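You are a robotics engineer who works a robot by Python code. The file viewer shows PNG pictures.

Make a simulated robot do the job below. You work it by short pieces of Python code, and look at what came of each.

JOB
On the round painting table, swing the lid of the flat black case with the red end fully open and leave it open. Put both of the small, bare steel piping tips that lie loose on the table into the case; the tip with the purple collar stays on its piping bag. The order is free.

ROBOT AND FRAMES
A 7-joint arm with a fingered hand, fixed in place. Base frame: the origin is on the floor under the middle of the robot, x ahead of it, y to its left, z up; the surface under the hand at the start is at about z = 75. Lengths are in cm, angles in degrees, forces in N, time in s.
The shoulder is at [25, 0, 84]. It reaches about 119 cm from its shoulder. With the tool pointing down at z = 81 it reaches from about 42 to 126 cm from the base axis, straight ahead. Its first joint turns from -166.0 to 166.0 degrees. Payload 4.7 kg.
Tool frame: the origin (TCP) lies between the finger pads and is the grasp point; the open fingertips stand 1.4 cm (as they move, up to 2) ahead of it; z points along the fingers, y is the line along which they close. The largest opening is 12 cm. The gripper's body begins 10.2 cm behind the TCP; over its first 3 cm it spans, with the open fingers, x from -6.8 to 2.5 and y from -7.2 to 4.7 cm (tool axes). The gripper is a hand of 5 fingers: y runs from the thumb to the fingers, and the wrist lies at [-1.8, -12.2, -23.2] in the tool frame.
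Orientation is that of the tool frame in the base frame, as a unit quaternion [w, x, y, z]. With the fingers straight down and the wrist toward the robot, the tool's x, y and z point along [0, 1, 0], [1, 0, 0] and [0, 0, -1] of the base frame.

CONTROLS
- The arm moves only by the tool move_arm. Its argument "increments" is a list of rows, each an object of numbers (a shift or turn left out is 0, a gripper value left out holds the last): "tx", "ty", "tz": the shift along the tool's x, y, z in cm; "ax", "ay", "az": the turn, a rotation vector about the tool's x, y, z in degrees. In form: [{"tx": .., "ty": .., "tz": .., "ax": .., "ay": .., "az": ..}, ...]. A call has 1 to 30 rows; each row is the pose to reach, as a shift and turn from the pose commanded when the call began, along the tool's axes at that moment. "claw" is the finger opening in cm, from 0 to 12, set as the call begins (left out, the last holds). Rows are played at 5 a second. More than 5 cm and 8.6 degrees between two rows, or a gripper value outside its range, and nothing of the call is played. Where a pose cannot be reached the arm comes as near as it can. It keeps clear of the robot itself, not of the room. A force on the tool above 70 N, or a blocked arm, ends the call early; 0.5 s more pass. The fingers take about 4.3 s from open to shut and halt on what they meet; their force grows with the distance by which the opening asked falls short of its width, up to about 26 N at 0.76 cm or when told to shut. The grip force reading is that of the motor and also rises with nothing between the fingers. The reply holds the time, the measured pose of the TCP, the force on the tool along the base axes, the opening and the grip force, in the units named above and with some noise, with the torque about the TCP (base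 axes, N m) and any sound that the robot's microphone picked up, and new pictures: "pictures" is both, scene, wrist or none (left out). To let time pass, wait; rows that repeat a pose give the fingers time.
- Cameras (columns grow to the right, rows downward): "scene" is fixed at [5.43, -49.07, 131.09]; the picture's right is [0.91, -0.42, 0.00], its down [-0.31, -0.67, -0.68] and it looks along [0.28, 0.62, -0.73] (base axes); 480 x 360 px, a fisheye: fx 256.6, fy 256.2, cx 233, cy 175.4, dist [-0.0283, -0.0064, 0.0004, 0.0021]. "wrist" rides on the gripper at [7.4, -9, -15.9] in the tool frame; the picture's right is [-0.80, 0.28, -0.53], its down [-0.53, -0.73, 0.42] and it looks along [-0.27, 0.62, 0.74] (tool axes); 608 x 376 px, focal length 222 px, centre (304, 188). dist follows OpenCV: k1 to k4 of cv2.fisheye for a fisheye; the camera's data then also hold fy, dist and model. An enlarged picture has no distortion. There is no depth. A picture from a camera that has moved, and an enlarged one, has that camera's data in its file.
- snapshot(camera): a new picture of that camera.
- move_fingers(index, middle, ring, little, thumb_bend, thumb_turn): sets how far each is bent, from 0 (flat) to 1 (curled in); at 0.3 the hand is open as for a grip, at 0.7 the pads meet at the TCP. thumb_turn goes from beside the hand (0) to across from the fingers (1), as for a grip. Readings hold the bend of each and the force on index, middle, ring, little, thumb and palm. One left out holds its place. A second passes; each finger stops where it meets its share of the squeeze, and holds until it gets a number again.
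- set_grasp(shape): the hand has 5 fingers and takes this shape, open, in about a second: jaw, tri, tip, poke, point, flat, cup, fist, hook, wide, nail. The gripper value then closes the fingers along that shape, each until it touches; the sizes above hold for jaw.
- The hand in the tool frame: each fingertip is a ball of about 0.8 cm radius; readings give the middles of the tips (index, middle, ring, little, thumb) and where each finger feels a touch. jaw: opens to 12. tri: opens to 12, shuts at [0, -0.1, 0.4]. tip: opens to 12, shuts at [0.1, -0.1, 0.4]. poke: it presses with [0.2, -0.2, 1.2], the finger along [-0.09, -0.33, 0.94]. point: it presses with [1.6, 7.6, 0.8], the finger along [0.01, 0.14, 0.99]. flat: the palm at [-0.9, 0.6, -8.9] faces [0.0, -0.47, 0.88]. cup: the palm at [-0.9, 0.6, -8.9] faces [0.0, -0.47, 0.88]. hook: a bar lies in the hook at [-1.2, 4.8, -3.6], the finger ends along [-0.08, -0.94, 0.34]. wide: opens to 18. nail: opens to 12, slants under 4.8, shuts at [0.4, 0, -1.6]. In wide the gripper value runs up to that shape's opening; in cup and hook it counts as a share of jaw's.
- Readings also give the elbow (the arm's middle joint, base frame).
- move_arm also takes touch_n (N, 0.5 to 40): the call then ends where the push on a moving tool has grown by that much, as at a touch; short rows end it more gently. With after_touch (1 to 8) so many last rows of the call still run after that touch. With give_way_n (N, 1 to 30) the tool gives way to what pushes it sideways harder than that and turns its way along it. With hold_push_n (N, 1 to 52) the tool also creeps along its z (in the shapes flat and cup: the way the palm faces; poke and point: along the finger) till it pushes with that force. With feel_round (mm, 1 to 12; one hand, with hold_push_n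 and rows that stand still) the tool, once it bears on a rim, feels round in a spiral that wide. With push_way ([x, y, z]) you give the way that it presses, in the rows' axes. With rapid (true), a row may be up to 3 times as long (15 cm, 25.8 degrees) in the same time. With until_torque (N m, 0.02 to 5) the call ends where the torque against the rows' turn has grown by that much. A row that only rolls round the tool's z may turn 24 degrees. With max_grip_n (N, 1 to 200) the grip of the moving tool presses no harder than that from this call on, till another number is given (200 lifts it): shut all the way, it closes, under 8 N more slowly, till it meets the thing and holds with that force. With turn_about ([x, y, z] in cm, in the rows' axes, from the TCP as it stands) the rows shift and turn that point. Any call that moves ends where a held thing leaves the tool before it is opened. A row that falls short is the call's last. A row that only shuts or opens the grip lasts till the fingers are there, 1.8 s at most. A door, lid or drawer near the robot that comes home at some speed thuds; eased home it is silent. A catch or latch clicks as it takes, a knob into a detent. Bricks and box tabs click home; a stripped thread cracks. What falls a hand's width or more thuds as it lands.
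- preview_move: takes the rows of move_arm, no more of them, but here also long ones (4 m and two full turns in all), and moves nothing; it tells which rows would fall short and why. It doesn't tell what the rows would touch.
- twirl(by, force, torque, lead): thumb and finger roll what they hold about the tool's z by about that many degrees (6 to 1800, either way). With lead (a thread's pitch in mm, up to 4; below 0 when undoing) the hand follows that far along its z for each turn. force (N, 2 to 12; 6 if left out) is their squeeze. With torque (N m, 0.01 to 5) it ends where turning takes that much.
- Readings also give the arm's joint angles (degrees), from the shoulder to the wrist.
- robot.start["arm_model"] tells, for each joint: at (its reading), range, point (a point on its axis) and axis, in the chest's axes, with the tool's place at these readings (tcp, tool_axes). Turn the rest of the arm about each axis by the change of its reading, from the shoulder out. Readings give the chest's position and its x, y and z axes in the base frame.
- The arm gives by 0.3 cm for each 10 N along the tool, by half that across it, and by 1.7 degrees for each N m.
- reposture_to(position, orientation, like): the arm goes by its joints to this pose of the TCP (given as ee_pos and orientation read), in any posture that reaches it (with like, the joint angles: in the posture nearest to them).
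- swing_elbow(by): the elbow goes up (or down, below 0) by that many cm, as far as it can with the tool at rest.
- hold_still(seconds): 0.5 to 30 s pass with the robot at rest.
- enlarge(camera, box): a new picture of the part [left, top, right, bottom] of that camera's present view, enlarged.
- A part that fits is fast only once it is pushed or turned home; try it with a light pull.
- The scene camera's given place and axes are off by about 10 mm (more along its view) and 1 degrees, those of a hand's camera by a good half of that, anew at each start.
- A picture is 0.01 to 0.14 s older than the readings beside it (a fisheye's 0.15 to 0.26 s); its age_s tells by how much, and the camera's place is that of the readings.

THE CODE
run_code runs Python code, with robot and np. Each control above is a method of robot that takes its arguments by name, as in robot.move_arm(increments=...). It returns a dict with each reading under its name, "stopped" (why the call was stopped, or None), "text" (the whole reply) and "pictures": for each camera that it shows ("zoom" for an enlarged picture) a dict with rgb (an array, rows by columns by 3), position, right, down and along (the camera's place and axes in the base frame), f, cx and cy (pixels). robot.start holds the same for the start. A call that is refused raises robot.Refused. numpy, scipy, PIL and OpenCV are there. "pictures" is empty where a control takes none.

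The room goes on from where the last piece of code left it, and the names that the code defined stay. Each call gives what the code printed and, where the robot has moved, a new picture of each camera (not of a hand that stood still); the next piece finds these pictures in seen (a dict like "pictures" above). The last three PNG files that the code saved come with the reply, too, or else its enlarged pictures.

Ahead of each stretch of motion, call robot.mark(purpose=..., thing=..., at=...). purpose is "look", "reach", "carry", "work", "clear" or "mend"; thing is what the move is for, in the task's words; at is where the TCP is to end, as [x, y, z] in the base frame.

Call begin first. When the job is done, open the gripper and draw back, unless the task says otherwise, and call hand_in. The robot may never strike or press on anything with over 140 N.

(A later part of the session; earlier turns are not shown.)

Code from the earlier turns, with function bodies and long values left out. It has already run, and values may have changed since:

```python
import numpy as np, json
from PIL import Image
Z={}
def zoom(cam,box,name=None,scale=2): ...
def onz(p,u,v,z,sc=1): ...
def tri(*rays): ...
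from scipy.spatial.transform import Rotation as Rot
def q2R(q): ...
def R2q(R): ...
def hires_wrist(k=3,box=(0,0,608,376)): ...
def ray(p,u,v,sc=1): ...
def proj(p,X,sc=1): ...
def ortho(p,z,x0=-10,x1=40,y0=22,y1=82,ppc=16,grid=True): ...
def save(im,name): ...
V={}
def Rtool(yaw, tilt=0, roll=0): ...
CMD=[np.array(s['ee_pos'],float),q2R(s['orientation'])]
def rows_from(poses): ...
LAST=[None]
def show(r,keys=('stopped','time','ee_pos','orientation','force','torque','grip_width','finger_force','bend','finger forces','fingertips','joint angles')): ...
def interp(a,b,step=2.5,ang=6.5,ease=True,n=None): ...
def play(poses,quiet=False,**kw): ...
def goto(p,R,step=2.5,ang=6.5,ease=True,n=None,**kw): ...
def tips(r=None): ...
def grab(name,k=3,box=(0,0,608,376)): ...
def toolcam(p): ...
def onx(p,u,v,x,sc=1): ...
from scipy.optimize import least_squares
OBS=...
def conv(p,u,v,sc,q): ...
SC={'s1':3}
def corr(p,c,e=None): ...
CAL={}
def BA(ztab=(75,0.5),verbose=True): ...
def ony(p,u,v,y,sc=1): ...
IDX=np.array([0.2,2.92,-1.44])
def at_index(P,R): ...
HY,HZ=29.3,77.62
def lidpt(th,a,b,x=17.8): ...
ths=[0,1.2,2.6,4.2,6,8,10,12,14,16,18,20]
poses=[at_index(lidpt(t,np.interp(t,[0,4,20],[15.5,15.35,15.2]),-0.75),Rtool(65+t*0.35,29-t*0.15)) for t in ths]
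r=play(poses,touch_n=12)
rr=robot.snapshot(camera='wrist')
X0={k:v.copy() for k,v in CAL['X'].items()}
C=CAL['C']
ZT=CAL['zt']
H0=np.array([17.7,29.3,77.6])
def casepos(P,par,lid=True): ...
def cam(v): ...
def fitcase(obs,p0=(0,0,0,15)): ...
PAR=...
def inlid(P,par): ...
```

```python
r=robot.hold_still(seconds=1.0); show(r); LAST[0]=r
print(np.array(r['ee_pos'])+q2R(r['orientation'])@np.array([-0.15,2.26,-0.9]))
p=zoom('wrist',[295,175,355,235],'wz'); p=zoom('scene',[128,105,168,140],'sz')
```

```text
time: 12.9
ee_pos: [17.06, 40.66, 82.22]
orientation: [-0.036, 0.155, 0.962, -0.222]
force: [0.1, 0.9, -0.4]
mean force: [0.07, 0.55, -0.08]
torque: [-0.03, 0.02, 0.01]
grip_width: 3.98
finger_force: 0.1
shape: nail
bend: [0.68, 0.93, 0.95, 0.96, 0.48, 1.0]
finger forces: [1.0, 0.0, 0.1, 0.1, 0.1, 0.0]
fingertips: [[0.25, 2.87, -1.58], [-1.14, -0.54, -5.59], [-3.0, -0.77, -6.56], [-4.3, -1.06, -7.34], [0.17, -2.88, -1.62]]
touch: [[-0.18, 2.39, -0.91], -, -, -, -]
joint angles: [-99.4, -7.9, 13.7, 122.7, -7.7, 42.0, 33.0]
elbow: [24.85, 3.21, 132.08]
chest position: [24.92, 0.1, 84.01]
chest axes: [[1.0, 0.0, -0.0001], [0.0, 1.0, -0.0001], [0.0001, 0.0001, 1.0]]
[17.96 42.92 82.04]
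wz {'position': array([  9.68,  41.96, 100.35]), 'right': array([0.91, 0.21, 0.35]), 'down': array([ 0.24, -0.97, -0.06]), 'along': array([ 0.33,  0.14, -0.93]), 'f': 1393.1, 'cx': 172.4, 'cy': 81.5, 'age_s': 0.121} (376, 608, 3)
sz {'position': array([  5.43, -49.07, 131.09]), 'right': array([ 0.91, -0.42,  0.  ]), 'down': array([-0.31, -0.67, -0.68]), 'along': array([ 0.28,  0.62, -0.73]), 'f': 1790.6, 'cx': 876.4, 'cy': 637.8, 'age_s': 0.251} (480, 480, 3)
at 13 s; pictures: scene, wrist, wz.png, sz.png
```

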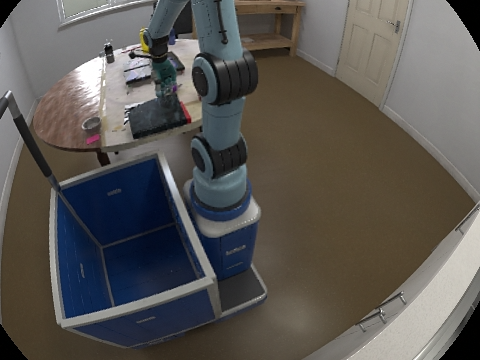

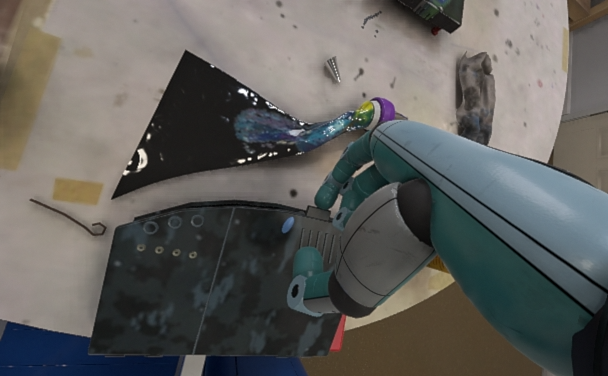

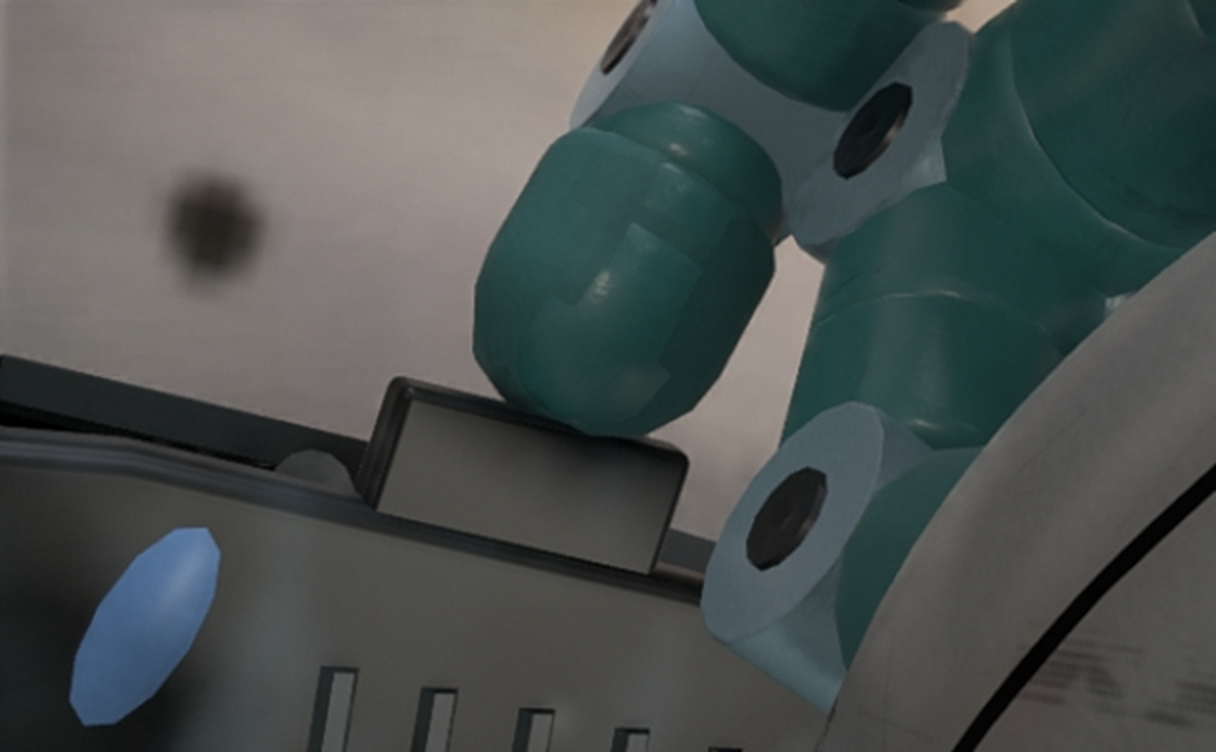

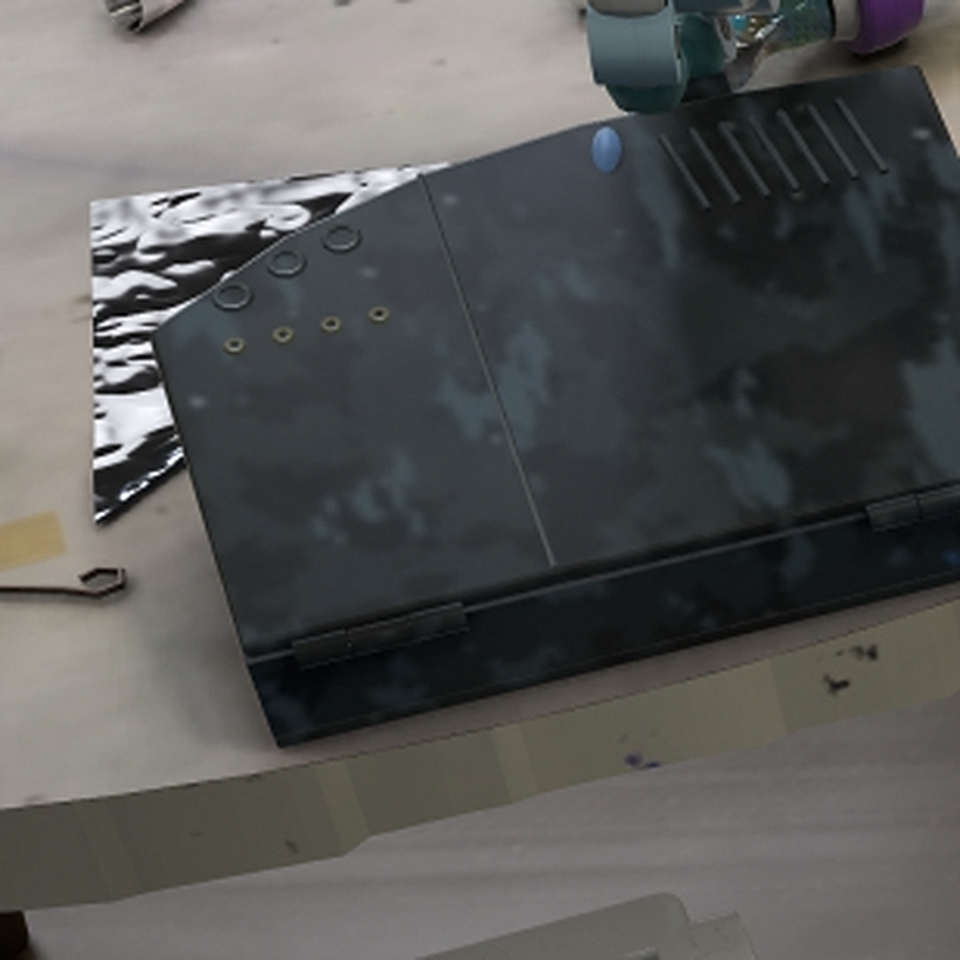

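```python
def lidP(par,th,a,b,x):
    Q=Rot.from_euler('x',th,degrees=True).apply([x,a,b]); return H0+[par[0],par[1],0]+Rot.from_euler('z',par[2],degrees=True).apply(Q)
print(inlid(CMD[0]+CMD[1]@IDX,PAR))
th=PAR[3]
seq=[(16.5,0.3,0.15,72,26),(16.65,0.0,0.3,75,28),(16.65,-0.5,0.5,79,30),(16.55,-1.0,0.7,83,32),(16.3,-1.35,0.85,86,34)]
poses=[at_index(lidP(PAR,th,a,b,x),Rtool(yw,tl)) for a,b,x,yw,tl in seq]
robot.mark(purpose='mend',thing='lid of the black case',at=[float(v) for v in at_index(lidP(PAR,th,14.5,-1.2,0.9),Rtool(89,36))[0]])
r=play(poses,touch_n=5)
print(inlid(tips(),PAR))
p=zoom('wrist',[265,150,375,260],'wz'); p=zoom('scene',[120,70,200,145],'sz')
```

```text
[ 0.09 16.38  0.17]
time: 14.6
ee_pos: [18.46, 40.96, 81.13]
orientation: [-0.011, 0.035, 0.956, -0.292]
force: [0.7, -0.4, -0.7]
torque: [0.03, -0.02, 0.02]
grip_width: 3.98
finger_force: 0.1
shape: nail
bend: [0.68, 0.93, 0.95, 0.96, 0.48, 1.0]
finger forces: [0.0, 0.1, 0.0, 0.0, 0.0, 0.1]
fingertips: [[0.25, 2.87, -1.58], [-1.14, -0.54, -5.59], [-3.0, -0.77, -6.56], [-4.3, -1.06, -7.34], [0.17, -2.88, -1.62]]
joint angles: [-95.9, -2.5, 13.6, 118.5, -0.6, 47.5, 10.4]
elbow: [24.18, 7.75, 131.44]
joints allow a turn about the tool's z of: [160.0, -180.0]
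chest position: [24.92, 0.1, 84.01]
chest axes: [[1.0, 0.0, -0.0001], [0.0, 1.0, -0.0001], [0.0001, 0.0001, 1.0]]
heard: click
[[ 0.73 16.43 -1.17]
 [ 2.09 17.18  4.05]
 [ 3.96 17.65  4.89]
 [ 5.27 17.98  5.64]
 [ 0.53 12.72  3.22]]
wz {'position': array([11.25, 42.86, 99.31]), 'right': array([0.84, 0.47, 0.28]), 'down': array([ 0.47, -0.88,  0.06]), 'along': array([ 0.27,  0.08, -0.96]), 'f': 759.9, 'cx': 249.3, 'cy': 129.9, 'age_s': 0.111} (376, 608, 3)
sz {'position': array([  5.43, -49.07, 131.09]), 'right': array([ 0.91, -0.42,  0.  ]), 'down': array([-0.31, -0.67, -0.68]), 'along': array([ 0.28,  0.62, -0.73]), 'f': 1263.3, 'cx': 644.2, 'cy': 616.9, 'age_s': 0.242} (480, 480, 3)
at 15 s; pictures: scene, wrist, wz.png, sz.png
```

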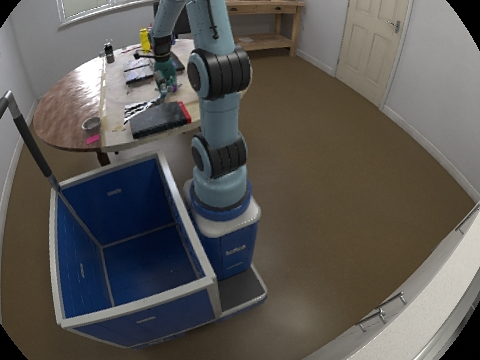

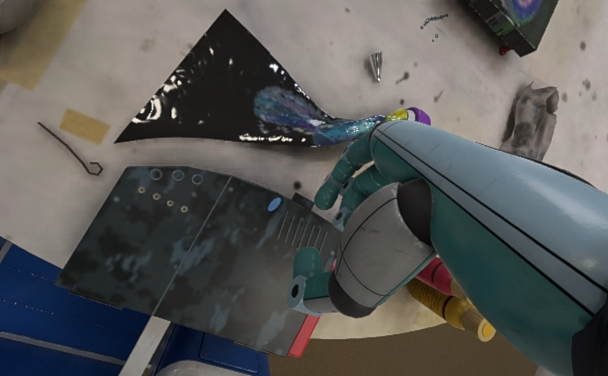

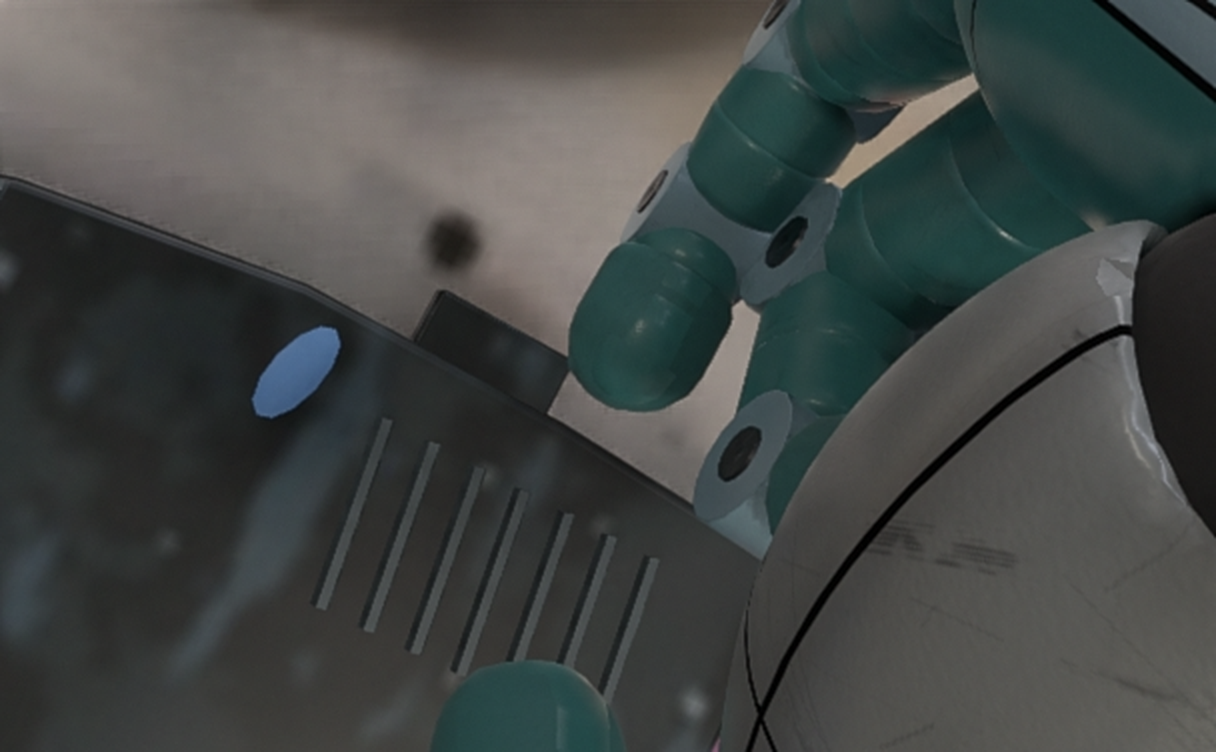

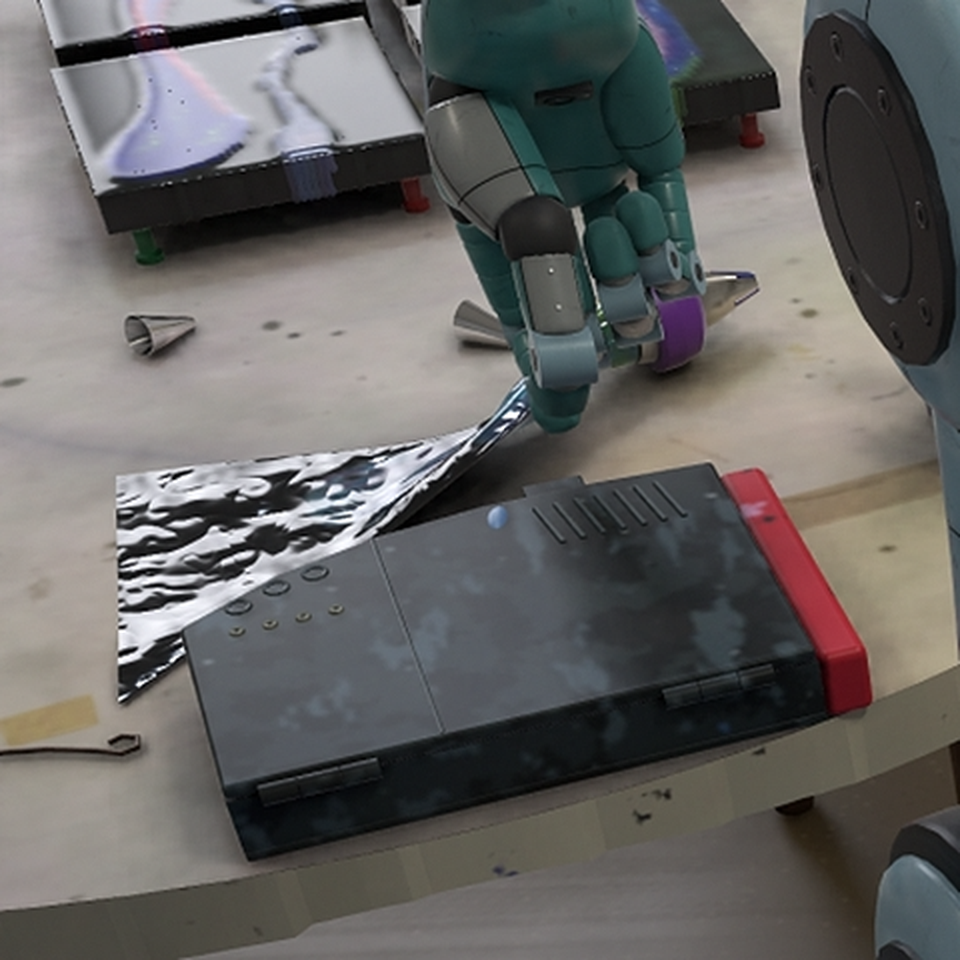

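```python
grab('w4'); 
c=cam('w4'); im=V['w4']['rgb'].copy(); P0=np.array([*PAR[:3],0])
for n in ['blue','LFL','LNR','LNL','TabL','TabR','sc1','sc4','LseamF','LseamN']:
    uv=proj(c,casepos(X0[n],P0)); print(n,uv)
for n in ['tE','tF','bag1','bag2','td1','td2','td3','td4']: print(n,proj(c,X0[n]))
save(im,'w4h')
zw=corr(Z['w2'],CAL['w'])
print(onz(zw,583,165,77.98,2)); 
for uv in [(570,169),(562,174),(495,213)]: print(onx(zw,*uv,23.85,2))
im=Image.fromarray(Z['w2']['rgb']).crop((150,60,320,330)).resize((680,1080),Image.BICUBIC); a=np.array(im).astype(float); save(np.clip(a*2.5,0,255).astype(np.uint8),'tabside')
```

```text
blue [823.63 611.34]
LFL [382.84 503.58]
LNR [ 858.26 1066.71]
LNL [169.85 851.55]
TabL [887.63 577.33]
TabR [943.55 607.45]
sc1 [429.28 568.96]
sc4 [554.66 625.83]
LseamF [695.32 532.35]
LseamN [464.52 934.36]
tE [1206.44  305.47]
tF [892.57 554.77]
bag1 [677.7   26.57]
bag2 [344.4 431.1]
td1 [1310.29  107.53]
td2 [1299.66  122.69]
td3 [1265.66   82.7 ]
td4 [1340.61   45.58]
[23.83 43.52 77.98]
[23.85 43.58 77.62]
[23.85 43.58 77.35]
[23.85 43.64 75.07]
at 15 s; pictures: w4h.png, tabside.png
```

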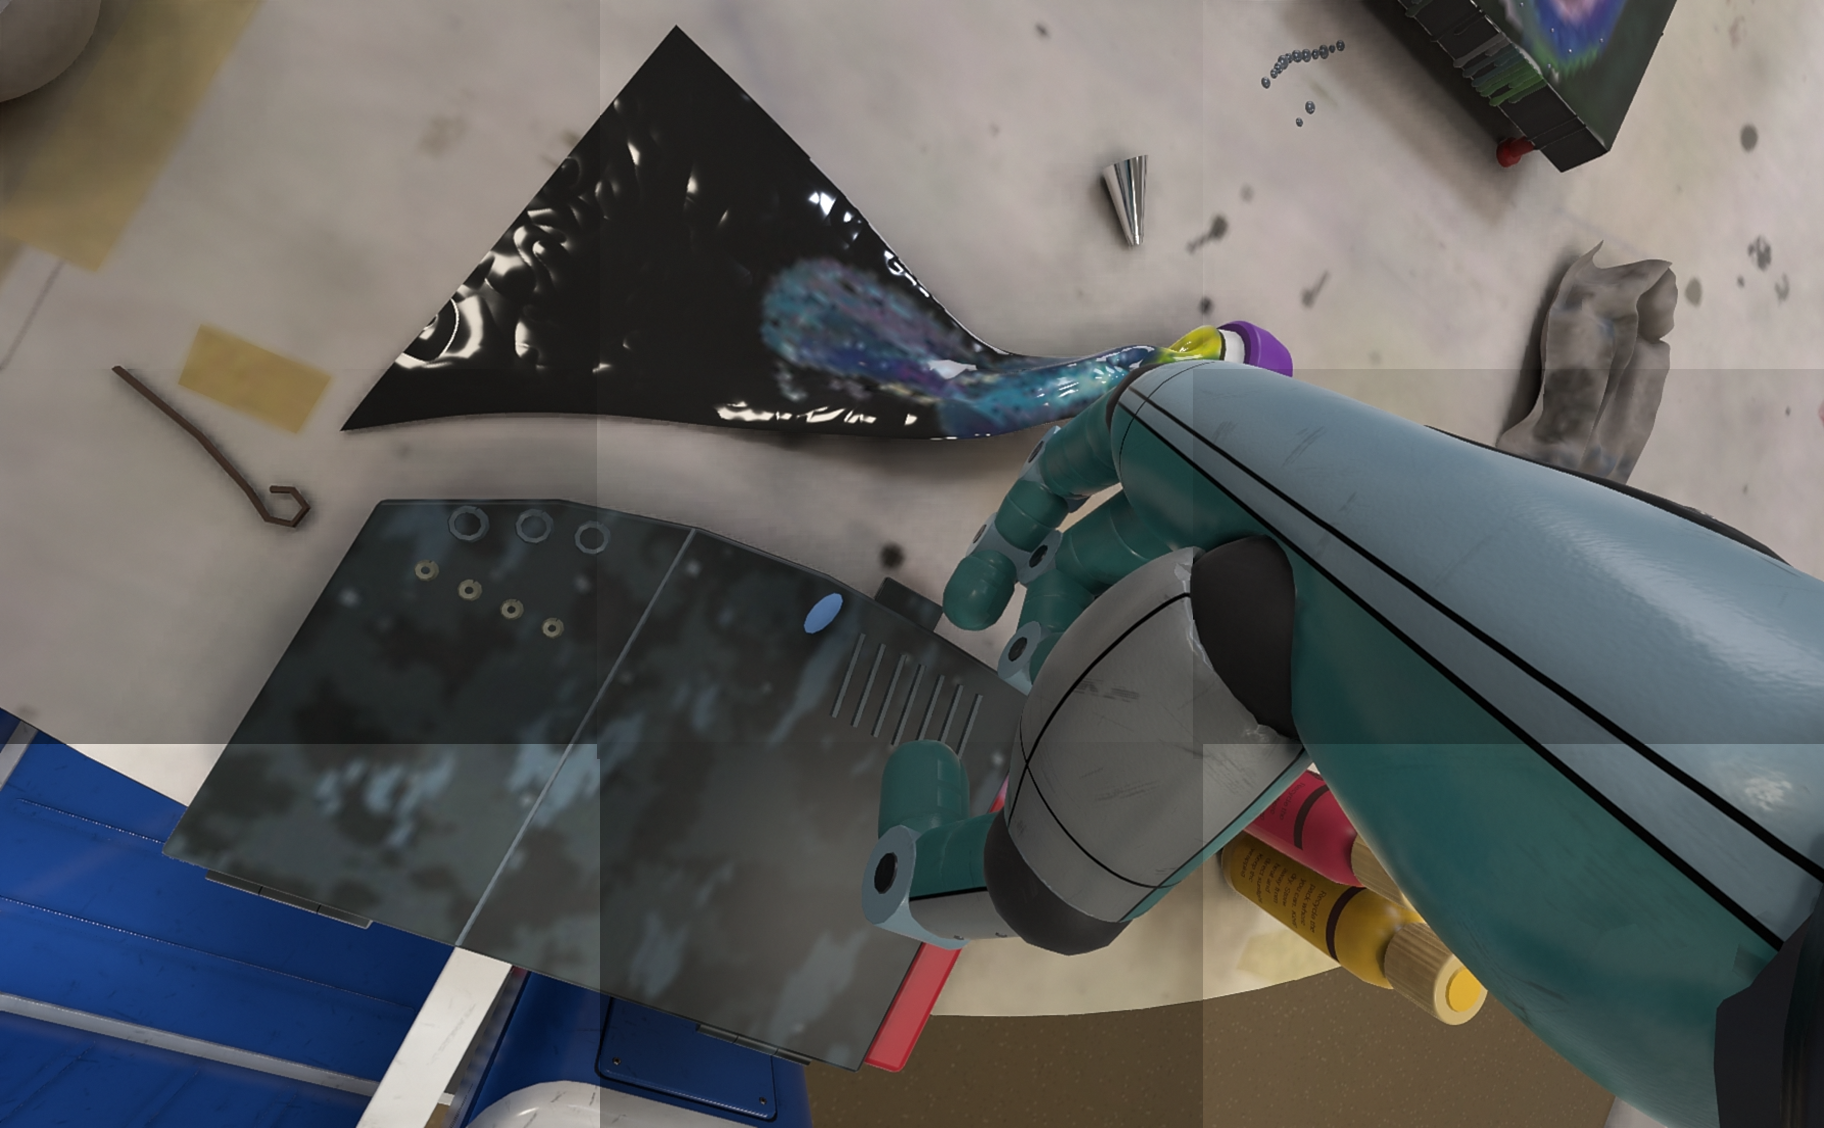

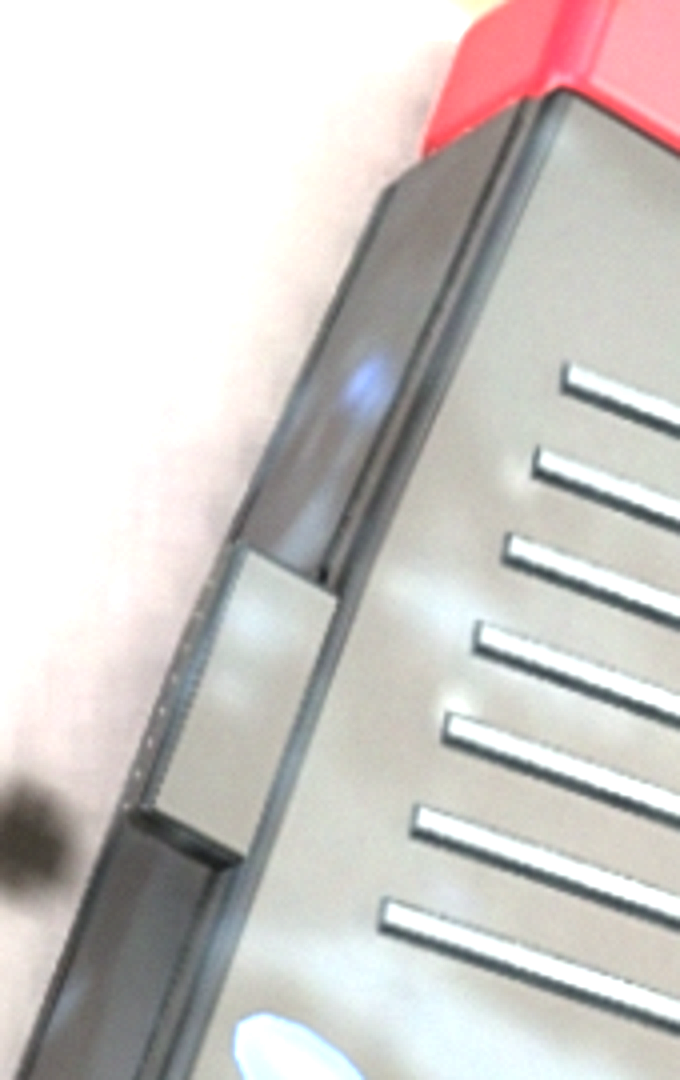

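```python
for n,uv in dict(tE=(1206,304),tF=(892,555),td1=(1310,107),td2=(1299,122),td3=(1265,82),td4=(1340,45),tG=(1748,137),tH=(1694,291),bag1=(676,25),bag2=(341,431),tC=(1042,31)).items(): OBS[n]['w4']=uv
BA(verbose=False)
PAR=fitcase({'w4':dict(blue=(823,612),LFL=(381,503),LNR=(858,1069),LNL=(165,854),TabL=(887,578),TabR=(943,607),sc1=(426,570),sc4=(552,627),LseamF=(693,531),LseamN=(461,938))},(0,-1,0,0))
tl,tr=casepos(X0['TabL'],PAR),casepos(X0['TabR'],PAR); print(tl,tr)
ty=(tl[1]+tr[1])/2
IDX=np.array([0.21,2.88,-1.47])
path=[([18.5,ty+0.95,80.2],84,34.5),([18.4,ty+1.08,79.6],81,35),([18.3,ty+1.1,79.0],79,35.5),([18.25,ty+1.1,78.4],78,36),([18.22,ty+1.1,77.8],78,36),([18.2,ty+1.05,77.2],78,36),([18.15,ty+0.85,76.7],78,36),([18.08,ty+0.5,76.52],78,36),([18.03,ty+0.15,76.52],78,36),([18.0,ty-0.13,76.52],78,36)]
robot.mark(purpose='mend',thing='lid of the black case',at=[float(v) for v in at_index(path[-1][0],Rtool(78,36))[0]])
r=play([at_index(P,Rtool(a,b)) for P,a,b in path],touch_n=2.5)
print(tips())
p=zoom('wrist',[265,150,375,260],'wz')
```

```text
rms 0.5100013926505078 max 3.801549569597455 w [-0.26  0.2  -0.26  0.23 -0.11  0.62] [0.05 0.08 0.08 0.12 0.08 0.25] s [ 0.08  0.29  0.15  0.2   0.72 -0.  ] zt,zl [74.83 77.99] [0.1  0.08]
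case [-0.22 -1.23 -0.85  0.06] res [-0.7  0.  -1.5  1.1 -0.9 -0.8  0.7 -0.5 -0.5 -0.1 -0.4  1.   0.2 -0.3
  0.3 -0.3  0.5  1.8  1.  -1.8]
[16.56 43.6  77.97] [18.81 43.59 77.96]
time: 17.5
ee_pos: [17.54, 40.35, 77.04]
orientation: [-0.033, 0.1, 0.947, -0.304]
force: [0.6, 0.3, 1.0]
torque: [0.02, -0.02, 0.01]
grip_width: 4.01
finger_force: 0.0
shape: nail
bend: [0.68, 0.93, 0.95, 0.96, 0.48, 1.0]
finger forces: [1.0, 0.0, 0.1, 0.0, 0.1, 0.0]
fingertips: [[0.25, 2.87, -1.58], [-1.14, -0.54, -5.59], [-3.0, -0.77, -6.56], [-4.3, -1.06, -7.34], [0.17, -2.88, -1.62]]
touch: [[-0.45, 2.28, -0.81], -, -, -, -]
joint angles: [-96.5, -0.7, 16.2, 119.8, -0.6, 43.4, 19.0]
elbow: [23.92, 10.19, 130.63]
joints allow a turn about the tool's z of: [160.0, -180.0]
chest position: [24.92, 0.1, 84.01]
chest axes: [[1.0, 0.0, -0.0001], [0.0, 1.0, -0.0001], [0.0001, 0.0001, 1.0]]
[[17.98 43.58 76.65]
 [19.25 42.86 81.9 ]
 [21.15 42.84 82.82]
 [22.47 42.78 83.62]
 [17.09 39.02 80.03]]
wz {'position': array([10.73, 43.84, 95.01]), 'right': array([0.9 , 0.35, 0.26]), 'down': array([ 0.34, -0.94,  0.08]), 'along': array([ 0.28,  0.02, -0.96]), 'f': 759.9, 'cx': 249.3, 'cy': 129.9, 'age_s': 0.13} (376, 608, 3)
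at 17 s; pictures: scene, wrist, wz.png
```

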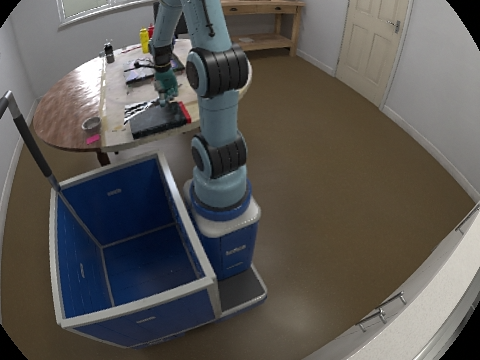

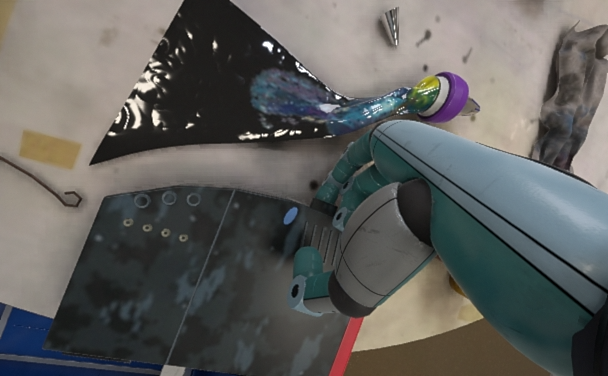

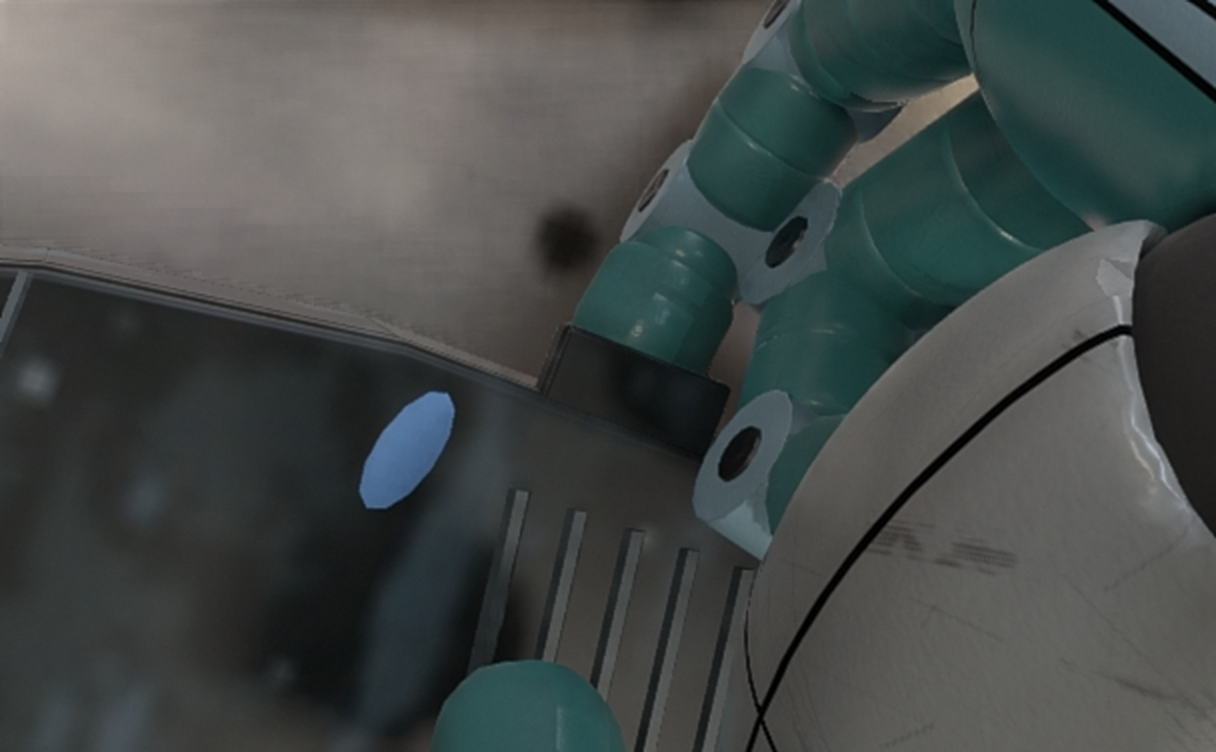

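```python
robot.mark(purpose='work',thing='lid of the black case',at=[18,22,91])
Rb=Rtool(78,36)
r=play([at_index([18.0,ty-0.07,z],Rb) for z in (76.7,76.9,77.1,77.35,77.6,77.85,78.1)],touch_n=10)
print(tips())
if 'touch' in r: print(r['touch'])
p=zoom('wrist',[265,150,375,260],'wz'); p=zoom('scene',[120,85,200,145],'sz')
```

```text
time: 19.6
ee_pos: [17.46, 40.44, 78.57]
orientation: [-0.032, 0.1, 0.947, -0.304]
force: [0.5, 0.9, -1.0]
torque: [-0.03, 0.03, 0.03]
grip_width: 3.88
finger_force: 0.1
shape: nail
bend: [0.68, 0.93, 0.95, 0.96, 0.48, 1.0]
finger forces: [1.1, 0.0, 0.0, 0.0, 0.0, 0.1]
fingertips: [[0.21, 2.79, -1.46], [-1.14, -0.54, -5.59], [-3.0, -0.77, -6.56], [-4.3, -1.06, -7.34], [0.17, -2.88, -1.62]]
touch: [[0.09, 2.22, -1.76], -, -, -, -]
joint angles: [-96.4, -1.4, 15.3, 119.3, -0.5, 45.6, 18.9]
elbow: [24.08, 9.21, 131.09]
joints allow a turn about the tool's z of: [160.0, -180.0]
chest position: [24.92, 0.1, 84.01]
chest axes: [[1.0, 0.0, -0.0001], [0.0, 1.0, -0.0001], [0.0001, 0.0001, 1.0]]
[[17.91 43.53 78.13]
 [19.16 42.95 83.43]
 [21.06 42.94 84.35]
 [22.38 42.88 85.16]
 [17.   39.11 81.56]]
[[0.09, 2.22, -1.76], None, None, None, None]
wz {'position': array([10.75, 43.96, 96.6 ]), 'right': array([0.9 , 0.35, 0.26]), 'down': array([ 0.34, -0.94,  0.08]), 'along': array([ 0.28,  0.02, -0.96]), 'f': 759.9, 'cx': 249.3, 'cy': 129.9, 'age_s': 0.126} (376, 608, 3)
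sz {'position': array([  5.43, -49.07, 131.09]), 'right': array([ 0.91, -0.42,  0.  ]), 'down': array([-0.31, -0.67, -0.68]), 'along': array([ 0.28,  0.62, -0.73]), 'f': 1297.0, 'cx': 648.5, 'cy': 577.7, 'age_s': 0.223} (480, 480, 3)
at 20 s; pictures: scene, wrist, wz.png, sz.png
```

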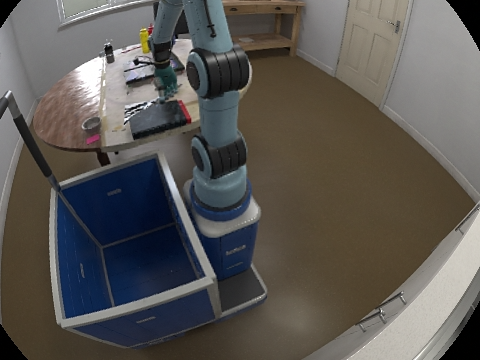

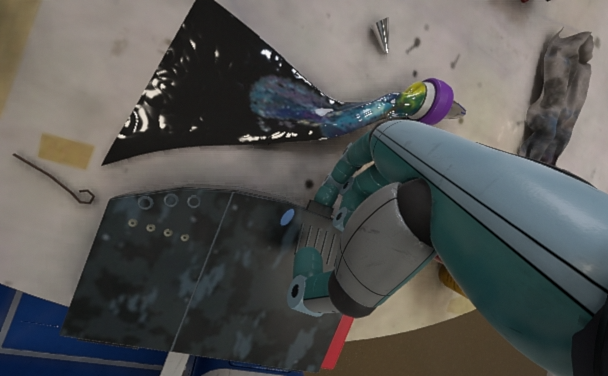

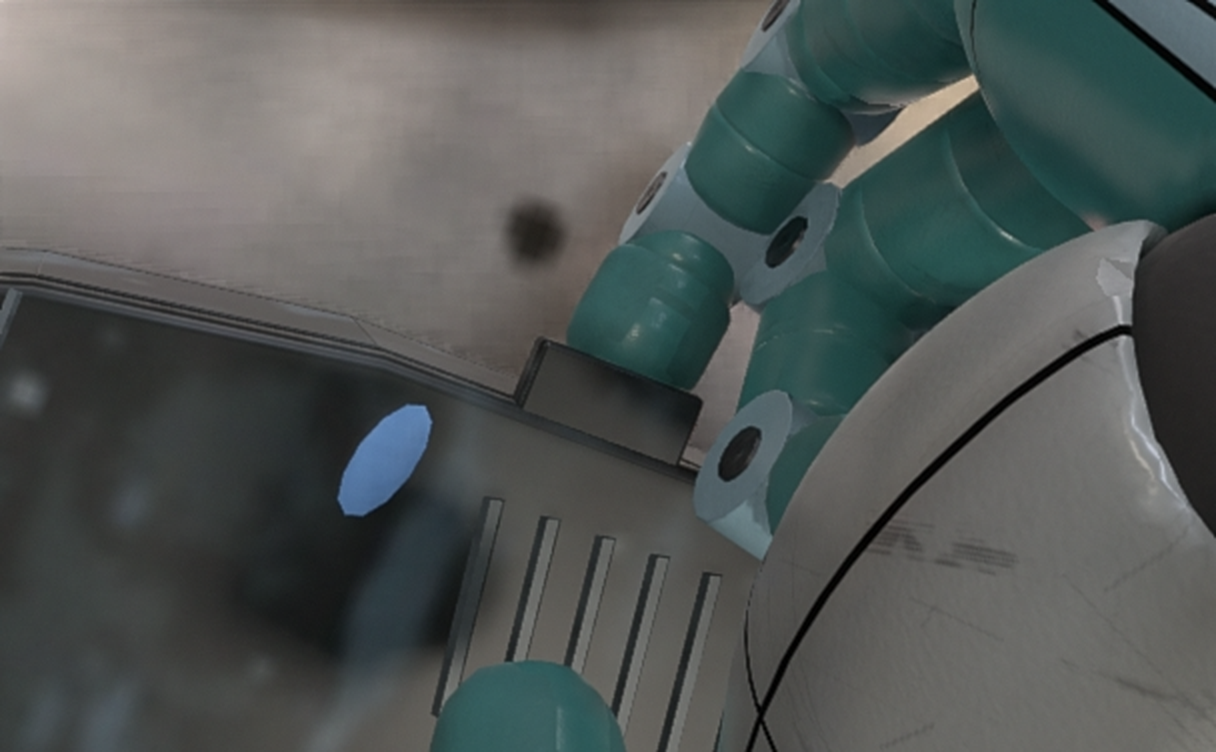

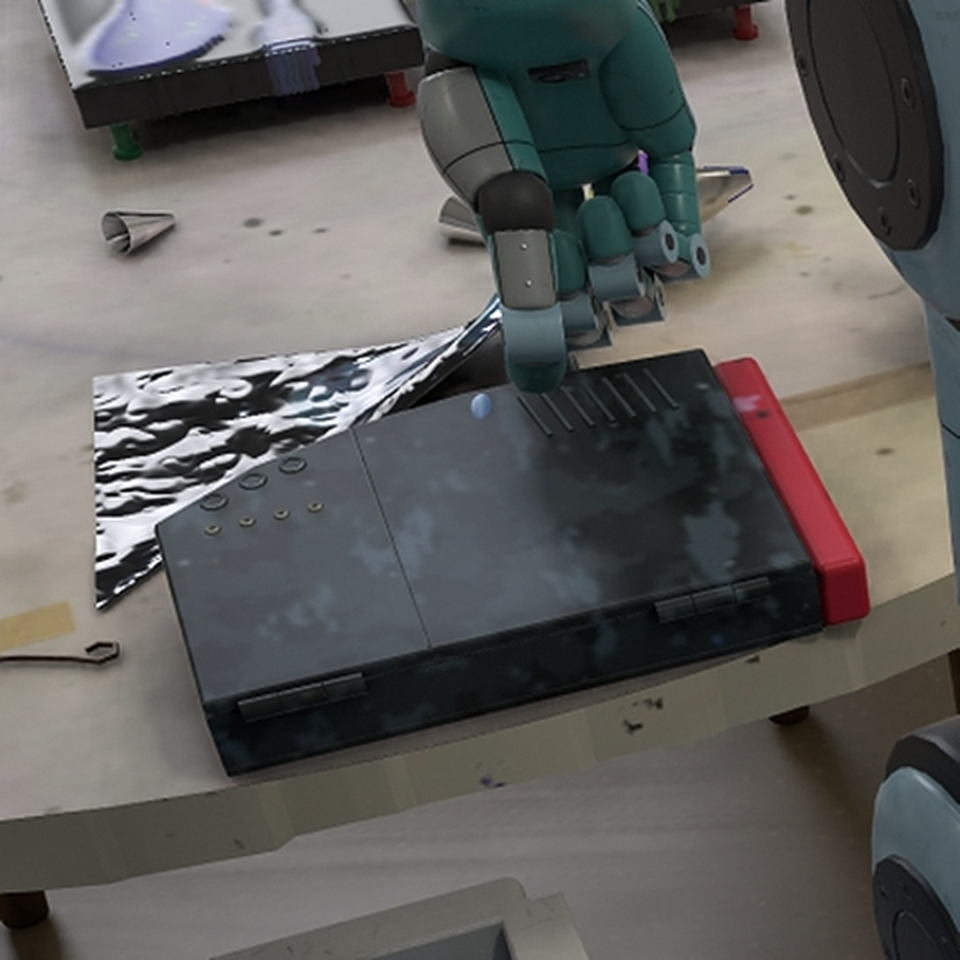

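```python
grab('w5'); save(V['w5']['rgb'],'w5h')
zc=corr(Z['wz'],CAL['w']); zc['ee']=V['w5']['ee']; t=toolcam(zc)
def world(t,e,R):
    q=dict(t); q['position']=e+R@t['position']
    for k in('right','down','along'): q[k]=R@t[k]
    return q
prev=world(t,np.array([17.54,40.35,77.04]),q2R([-0.033,0.1,0.947,-0.304]))
for uv in [(570,326),(729,387),(545,391),(703,455)]: print(onz(prev,*uv,77.97,2))
print('nail touch',np.array([17.54,40.35,77.04])+q2R([-0.033,0.1,0.947,-0.304])@np.array([-0.45,2.28,-0.81]))
print('tab touch',np.array(r['ee_pos'])+q2R(r['orientation'])@np.array(r['touch'][0]))
zw=corr(Z['w2'],CAL['w']); zs=corr(Z['s3'],CAL['s'])
print('red FR',tri(ray(zw,606,95,2),ray(zs,614,359,2)))
print('red NR',tri(ray(cam('w1'),993,1040),ray(zs,768,604,2)))
print('red spot',tri(ray(zw,785,235,2),ray(zs,630,428,2)))
save(np.hstack([ortho(cam('w0'),77.65,20,29,27,46,40),ortho(cam('w1'),77.65,20,29,27,46,40),ortho(cam('w4'),77.65,20,29,27,46,40),ortho(cam('s1'),77.65,20,29,27,46,40)]),'o5')
```

```text
[16.63 43.46 77.97]
[18.87 43.42 77.97]
[16.61 42.62 77.97]
[18.85 42.52 77.97]
nail touch [18.47 42.53 76.37]
tab touch [17.96 43.23 78.71]
red FR (array([25.55, 43.33, 77.46]), [0.020948499714382725, 0.02094849971437907])
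red NR (array([25.53, 29.7 , 77.56]), [0.015448306353201458, 0.015448306353201338])
red spot (array([24.84, 39.36, 77.63]), [0.04530654018932959, 0.045306540189327595])
at 20 s; pictures: w5h.png, o5.png
```

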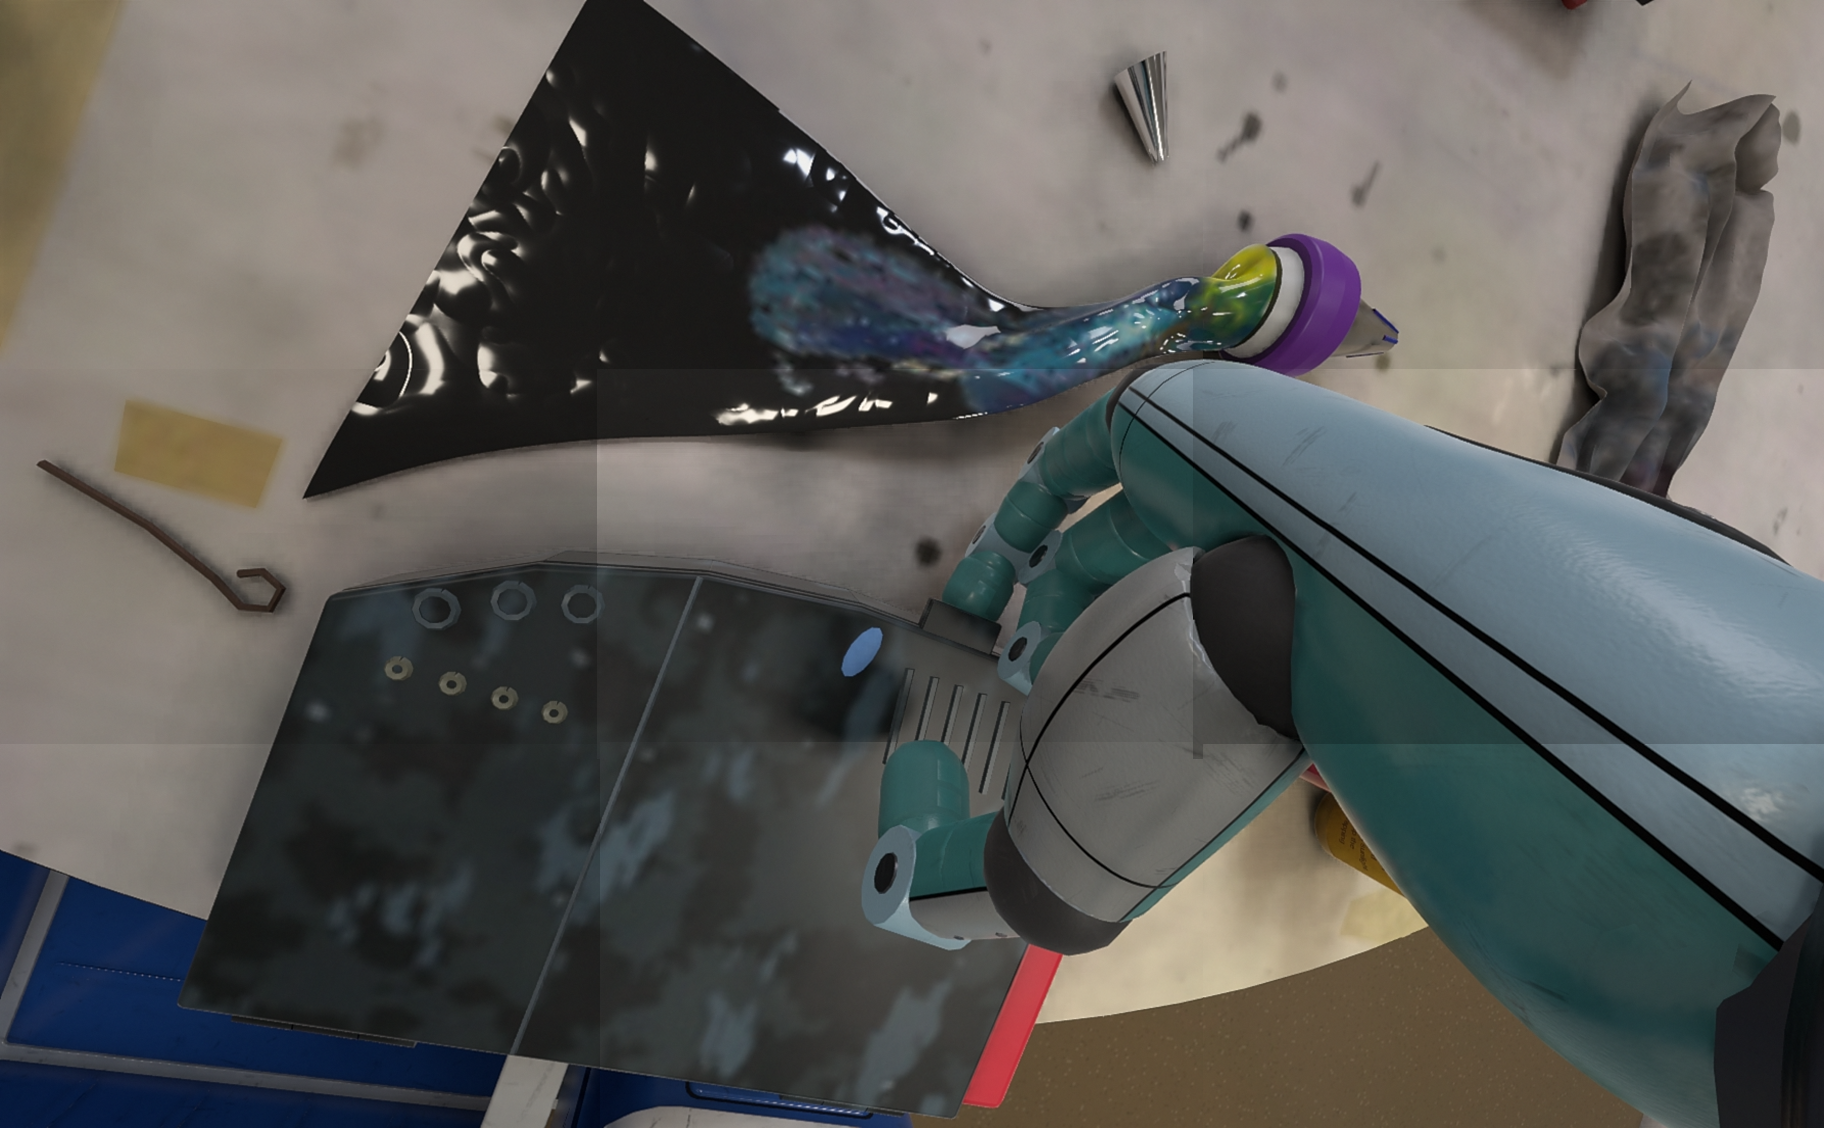

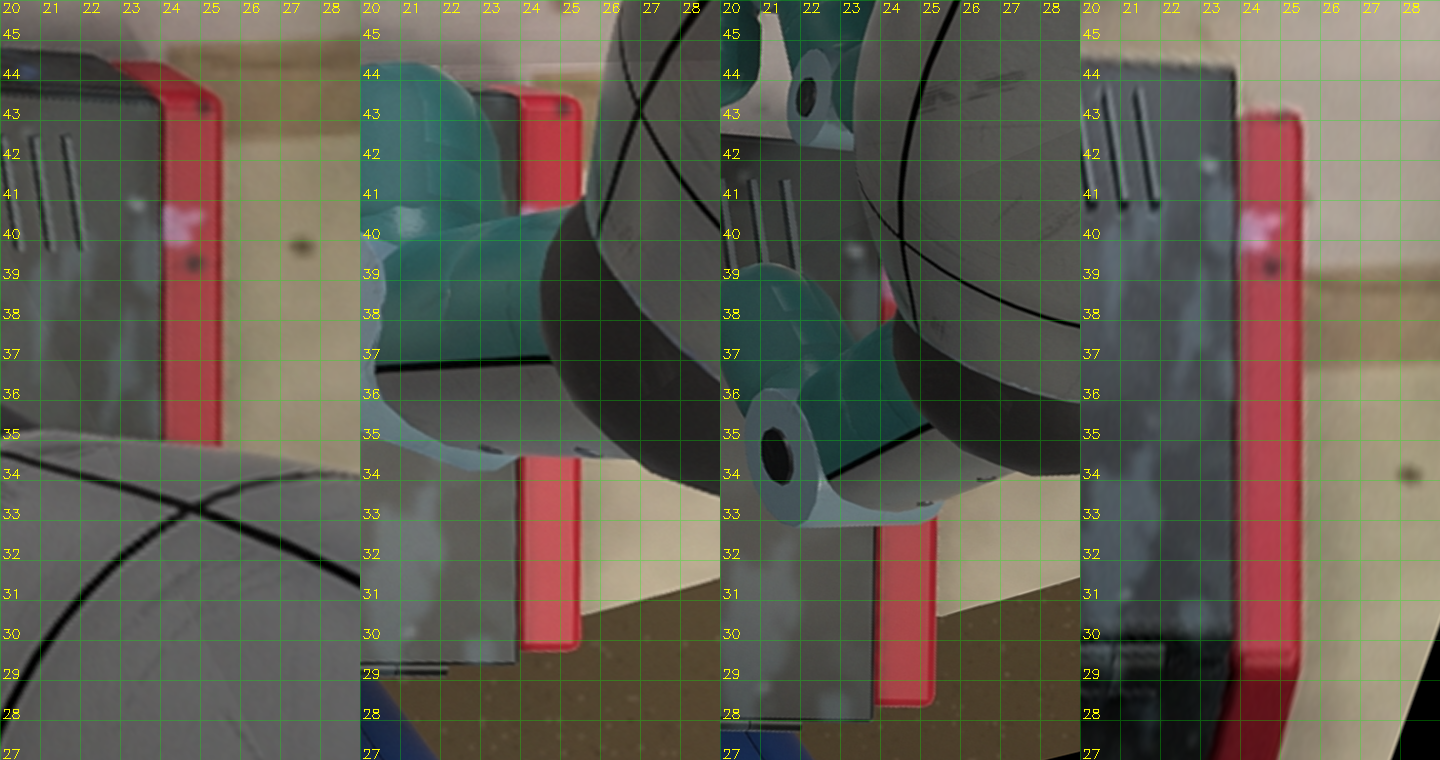

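```python
def Rl(yaw,lean,side=0):
    return Rot.from_euler('y',side,degrees=True).as_matrix()@Rot.from_euler('x',-lean,degrees=True).as_matrix()@Rtool(yaw)
def solveR(Pi,TH,xt,zt,side=0):
    def f(v):
        T=np.array(Pi)+Rl(v[0],v[1],side)@(TH-IDX); return [T[0]-xt,T[2]-zt]
    v=least_squares(f,[135,28]).x; R=Rl(v[0],v[1],side); return v,R,np.array(Pi)+R@(TH-IDX)
PTS=dict(dip=[0.2,4.35,-2.65],pip=[0.2,6.3,-5.0],mcp=[0.6,4.0,-9.5],mpip=[-1.2,3.7,-4.0],mdip=[-1.2,0.4,-4.1],rpip=[-3.1,3,-4.8],lpip=[-5,2,-6],nailA=[0.8,2.3,-0.85],nailB=[-0.4,2.3,-0.85],wrist=[-1.8,-12.2,-23.2],camera=[7.4,-9,-15.9])
for THy in(-6.93,-6.0):
    v,R,T=solveR([18.1,43.55,76.65],np.array([0,THy,0.35]),24.9,78.55); print(v,T)
    p,_=at_index([18.1,43.55,76.65],R)
    print({k:(p+R@np.array(q)).round(2).tolist() for k,q in PTS.items()})
pv=robot.preview_move(increments=rows_from([at_index([18.0,43.6,76.55],Rb),at_index([18.1,43.65,76.55],Rl(125,38)),(p,R),at_index([17.5,43,78.7],Rl(v[0]+5,v[1]-15))])); print(pv['text'])
```

```text
[132.64  29.51] [24.9  36.5  78.55]
{'dip': [17.11, 45.08, 77.14], 'pip': [15.79, 47.48, 78.48], 'mcp': [17.05, 47.99, 83.36], 'mpip': [18.58, 46.15, 78.08], 'mdip': [20.82, 44.09, 79.37], 'rpip': [20.45, 47.22, 78.4], 'lpip': [22.53, 48.29, 79.17], 'nailA': [18.06, 42.53, 76.52], 'nailB': [18.94, 43.23, 76.12], 'wrist': [29.79, 45.78, 100.35], 'camera': [20.86, 38.81, 95.91]}
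[138.6   36.13] [24.9  37.86 78.55]
{'dip': [17.0, 45.04, 77.03], 'pip': [15.54, 47.46, 78.16], 'mcp': [17.0, 48.65, 82.87], 'mpip': [18.42, 46.33, 77.75], 'mdip': [20.89, 44.63, 79.12], 'rpip': [20.2, 47.58, 77.83], 'lpip': [22.21, 48.91, 78.35], 'nailA': [18.14, 42.52, 76.64], 'nailB': [18.94, 43.24, 76.11], 'wrist': [30.74, 49.53, 99.19], 'camera': [22.26, 41.36, 96.12]}
every row is in reach
fingertips at the last pose, as now bent (base frame): [[17.6, 42.9, 78.6], [21.0, 43.6, 82.9], [22.4, 45.2, 83.3], [23.3, 46.3, 83.8], [22.2, 39.8, 80.0]]
at 20 s; pictures: scene, wrist
```

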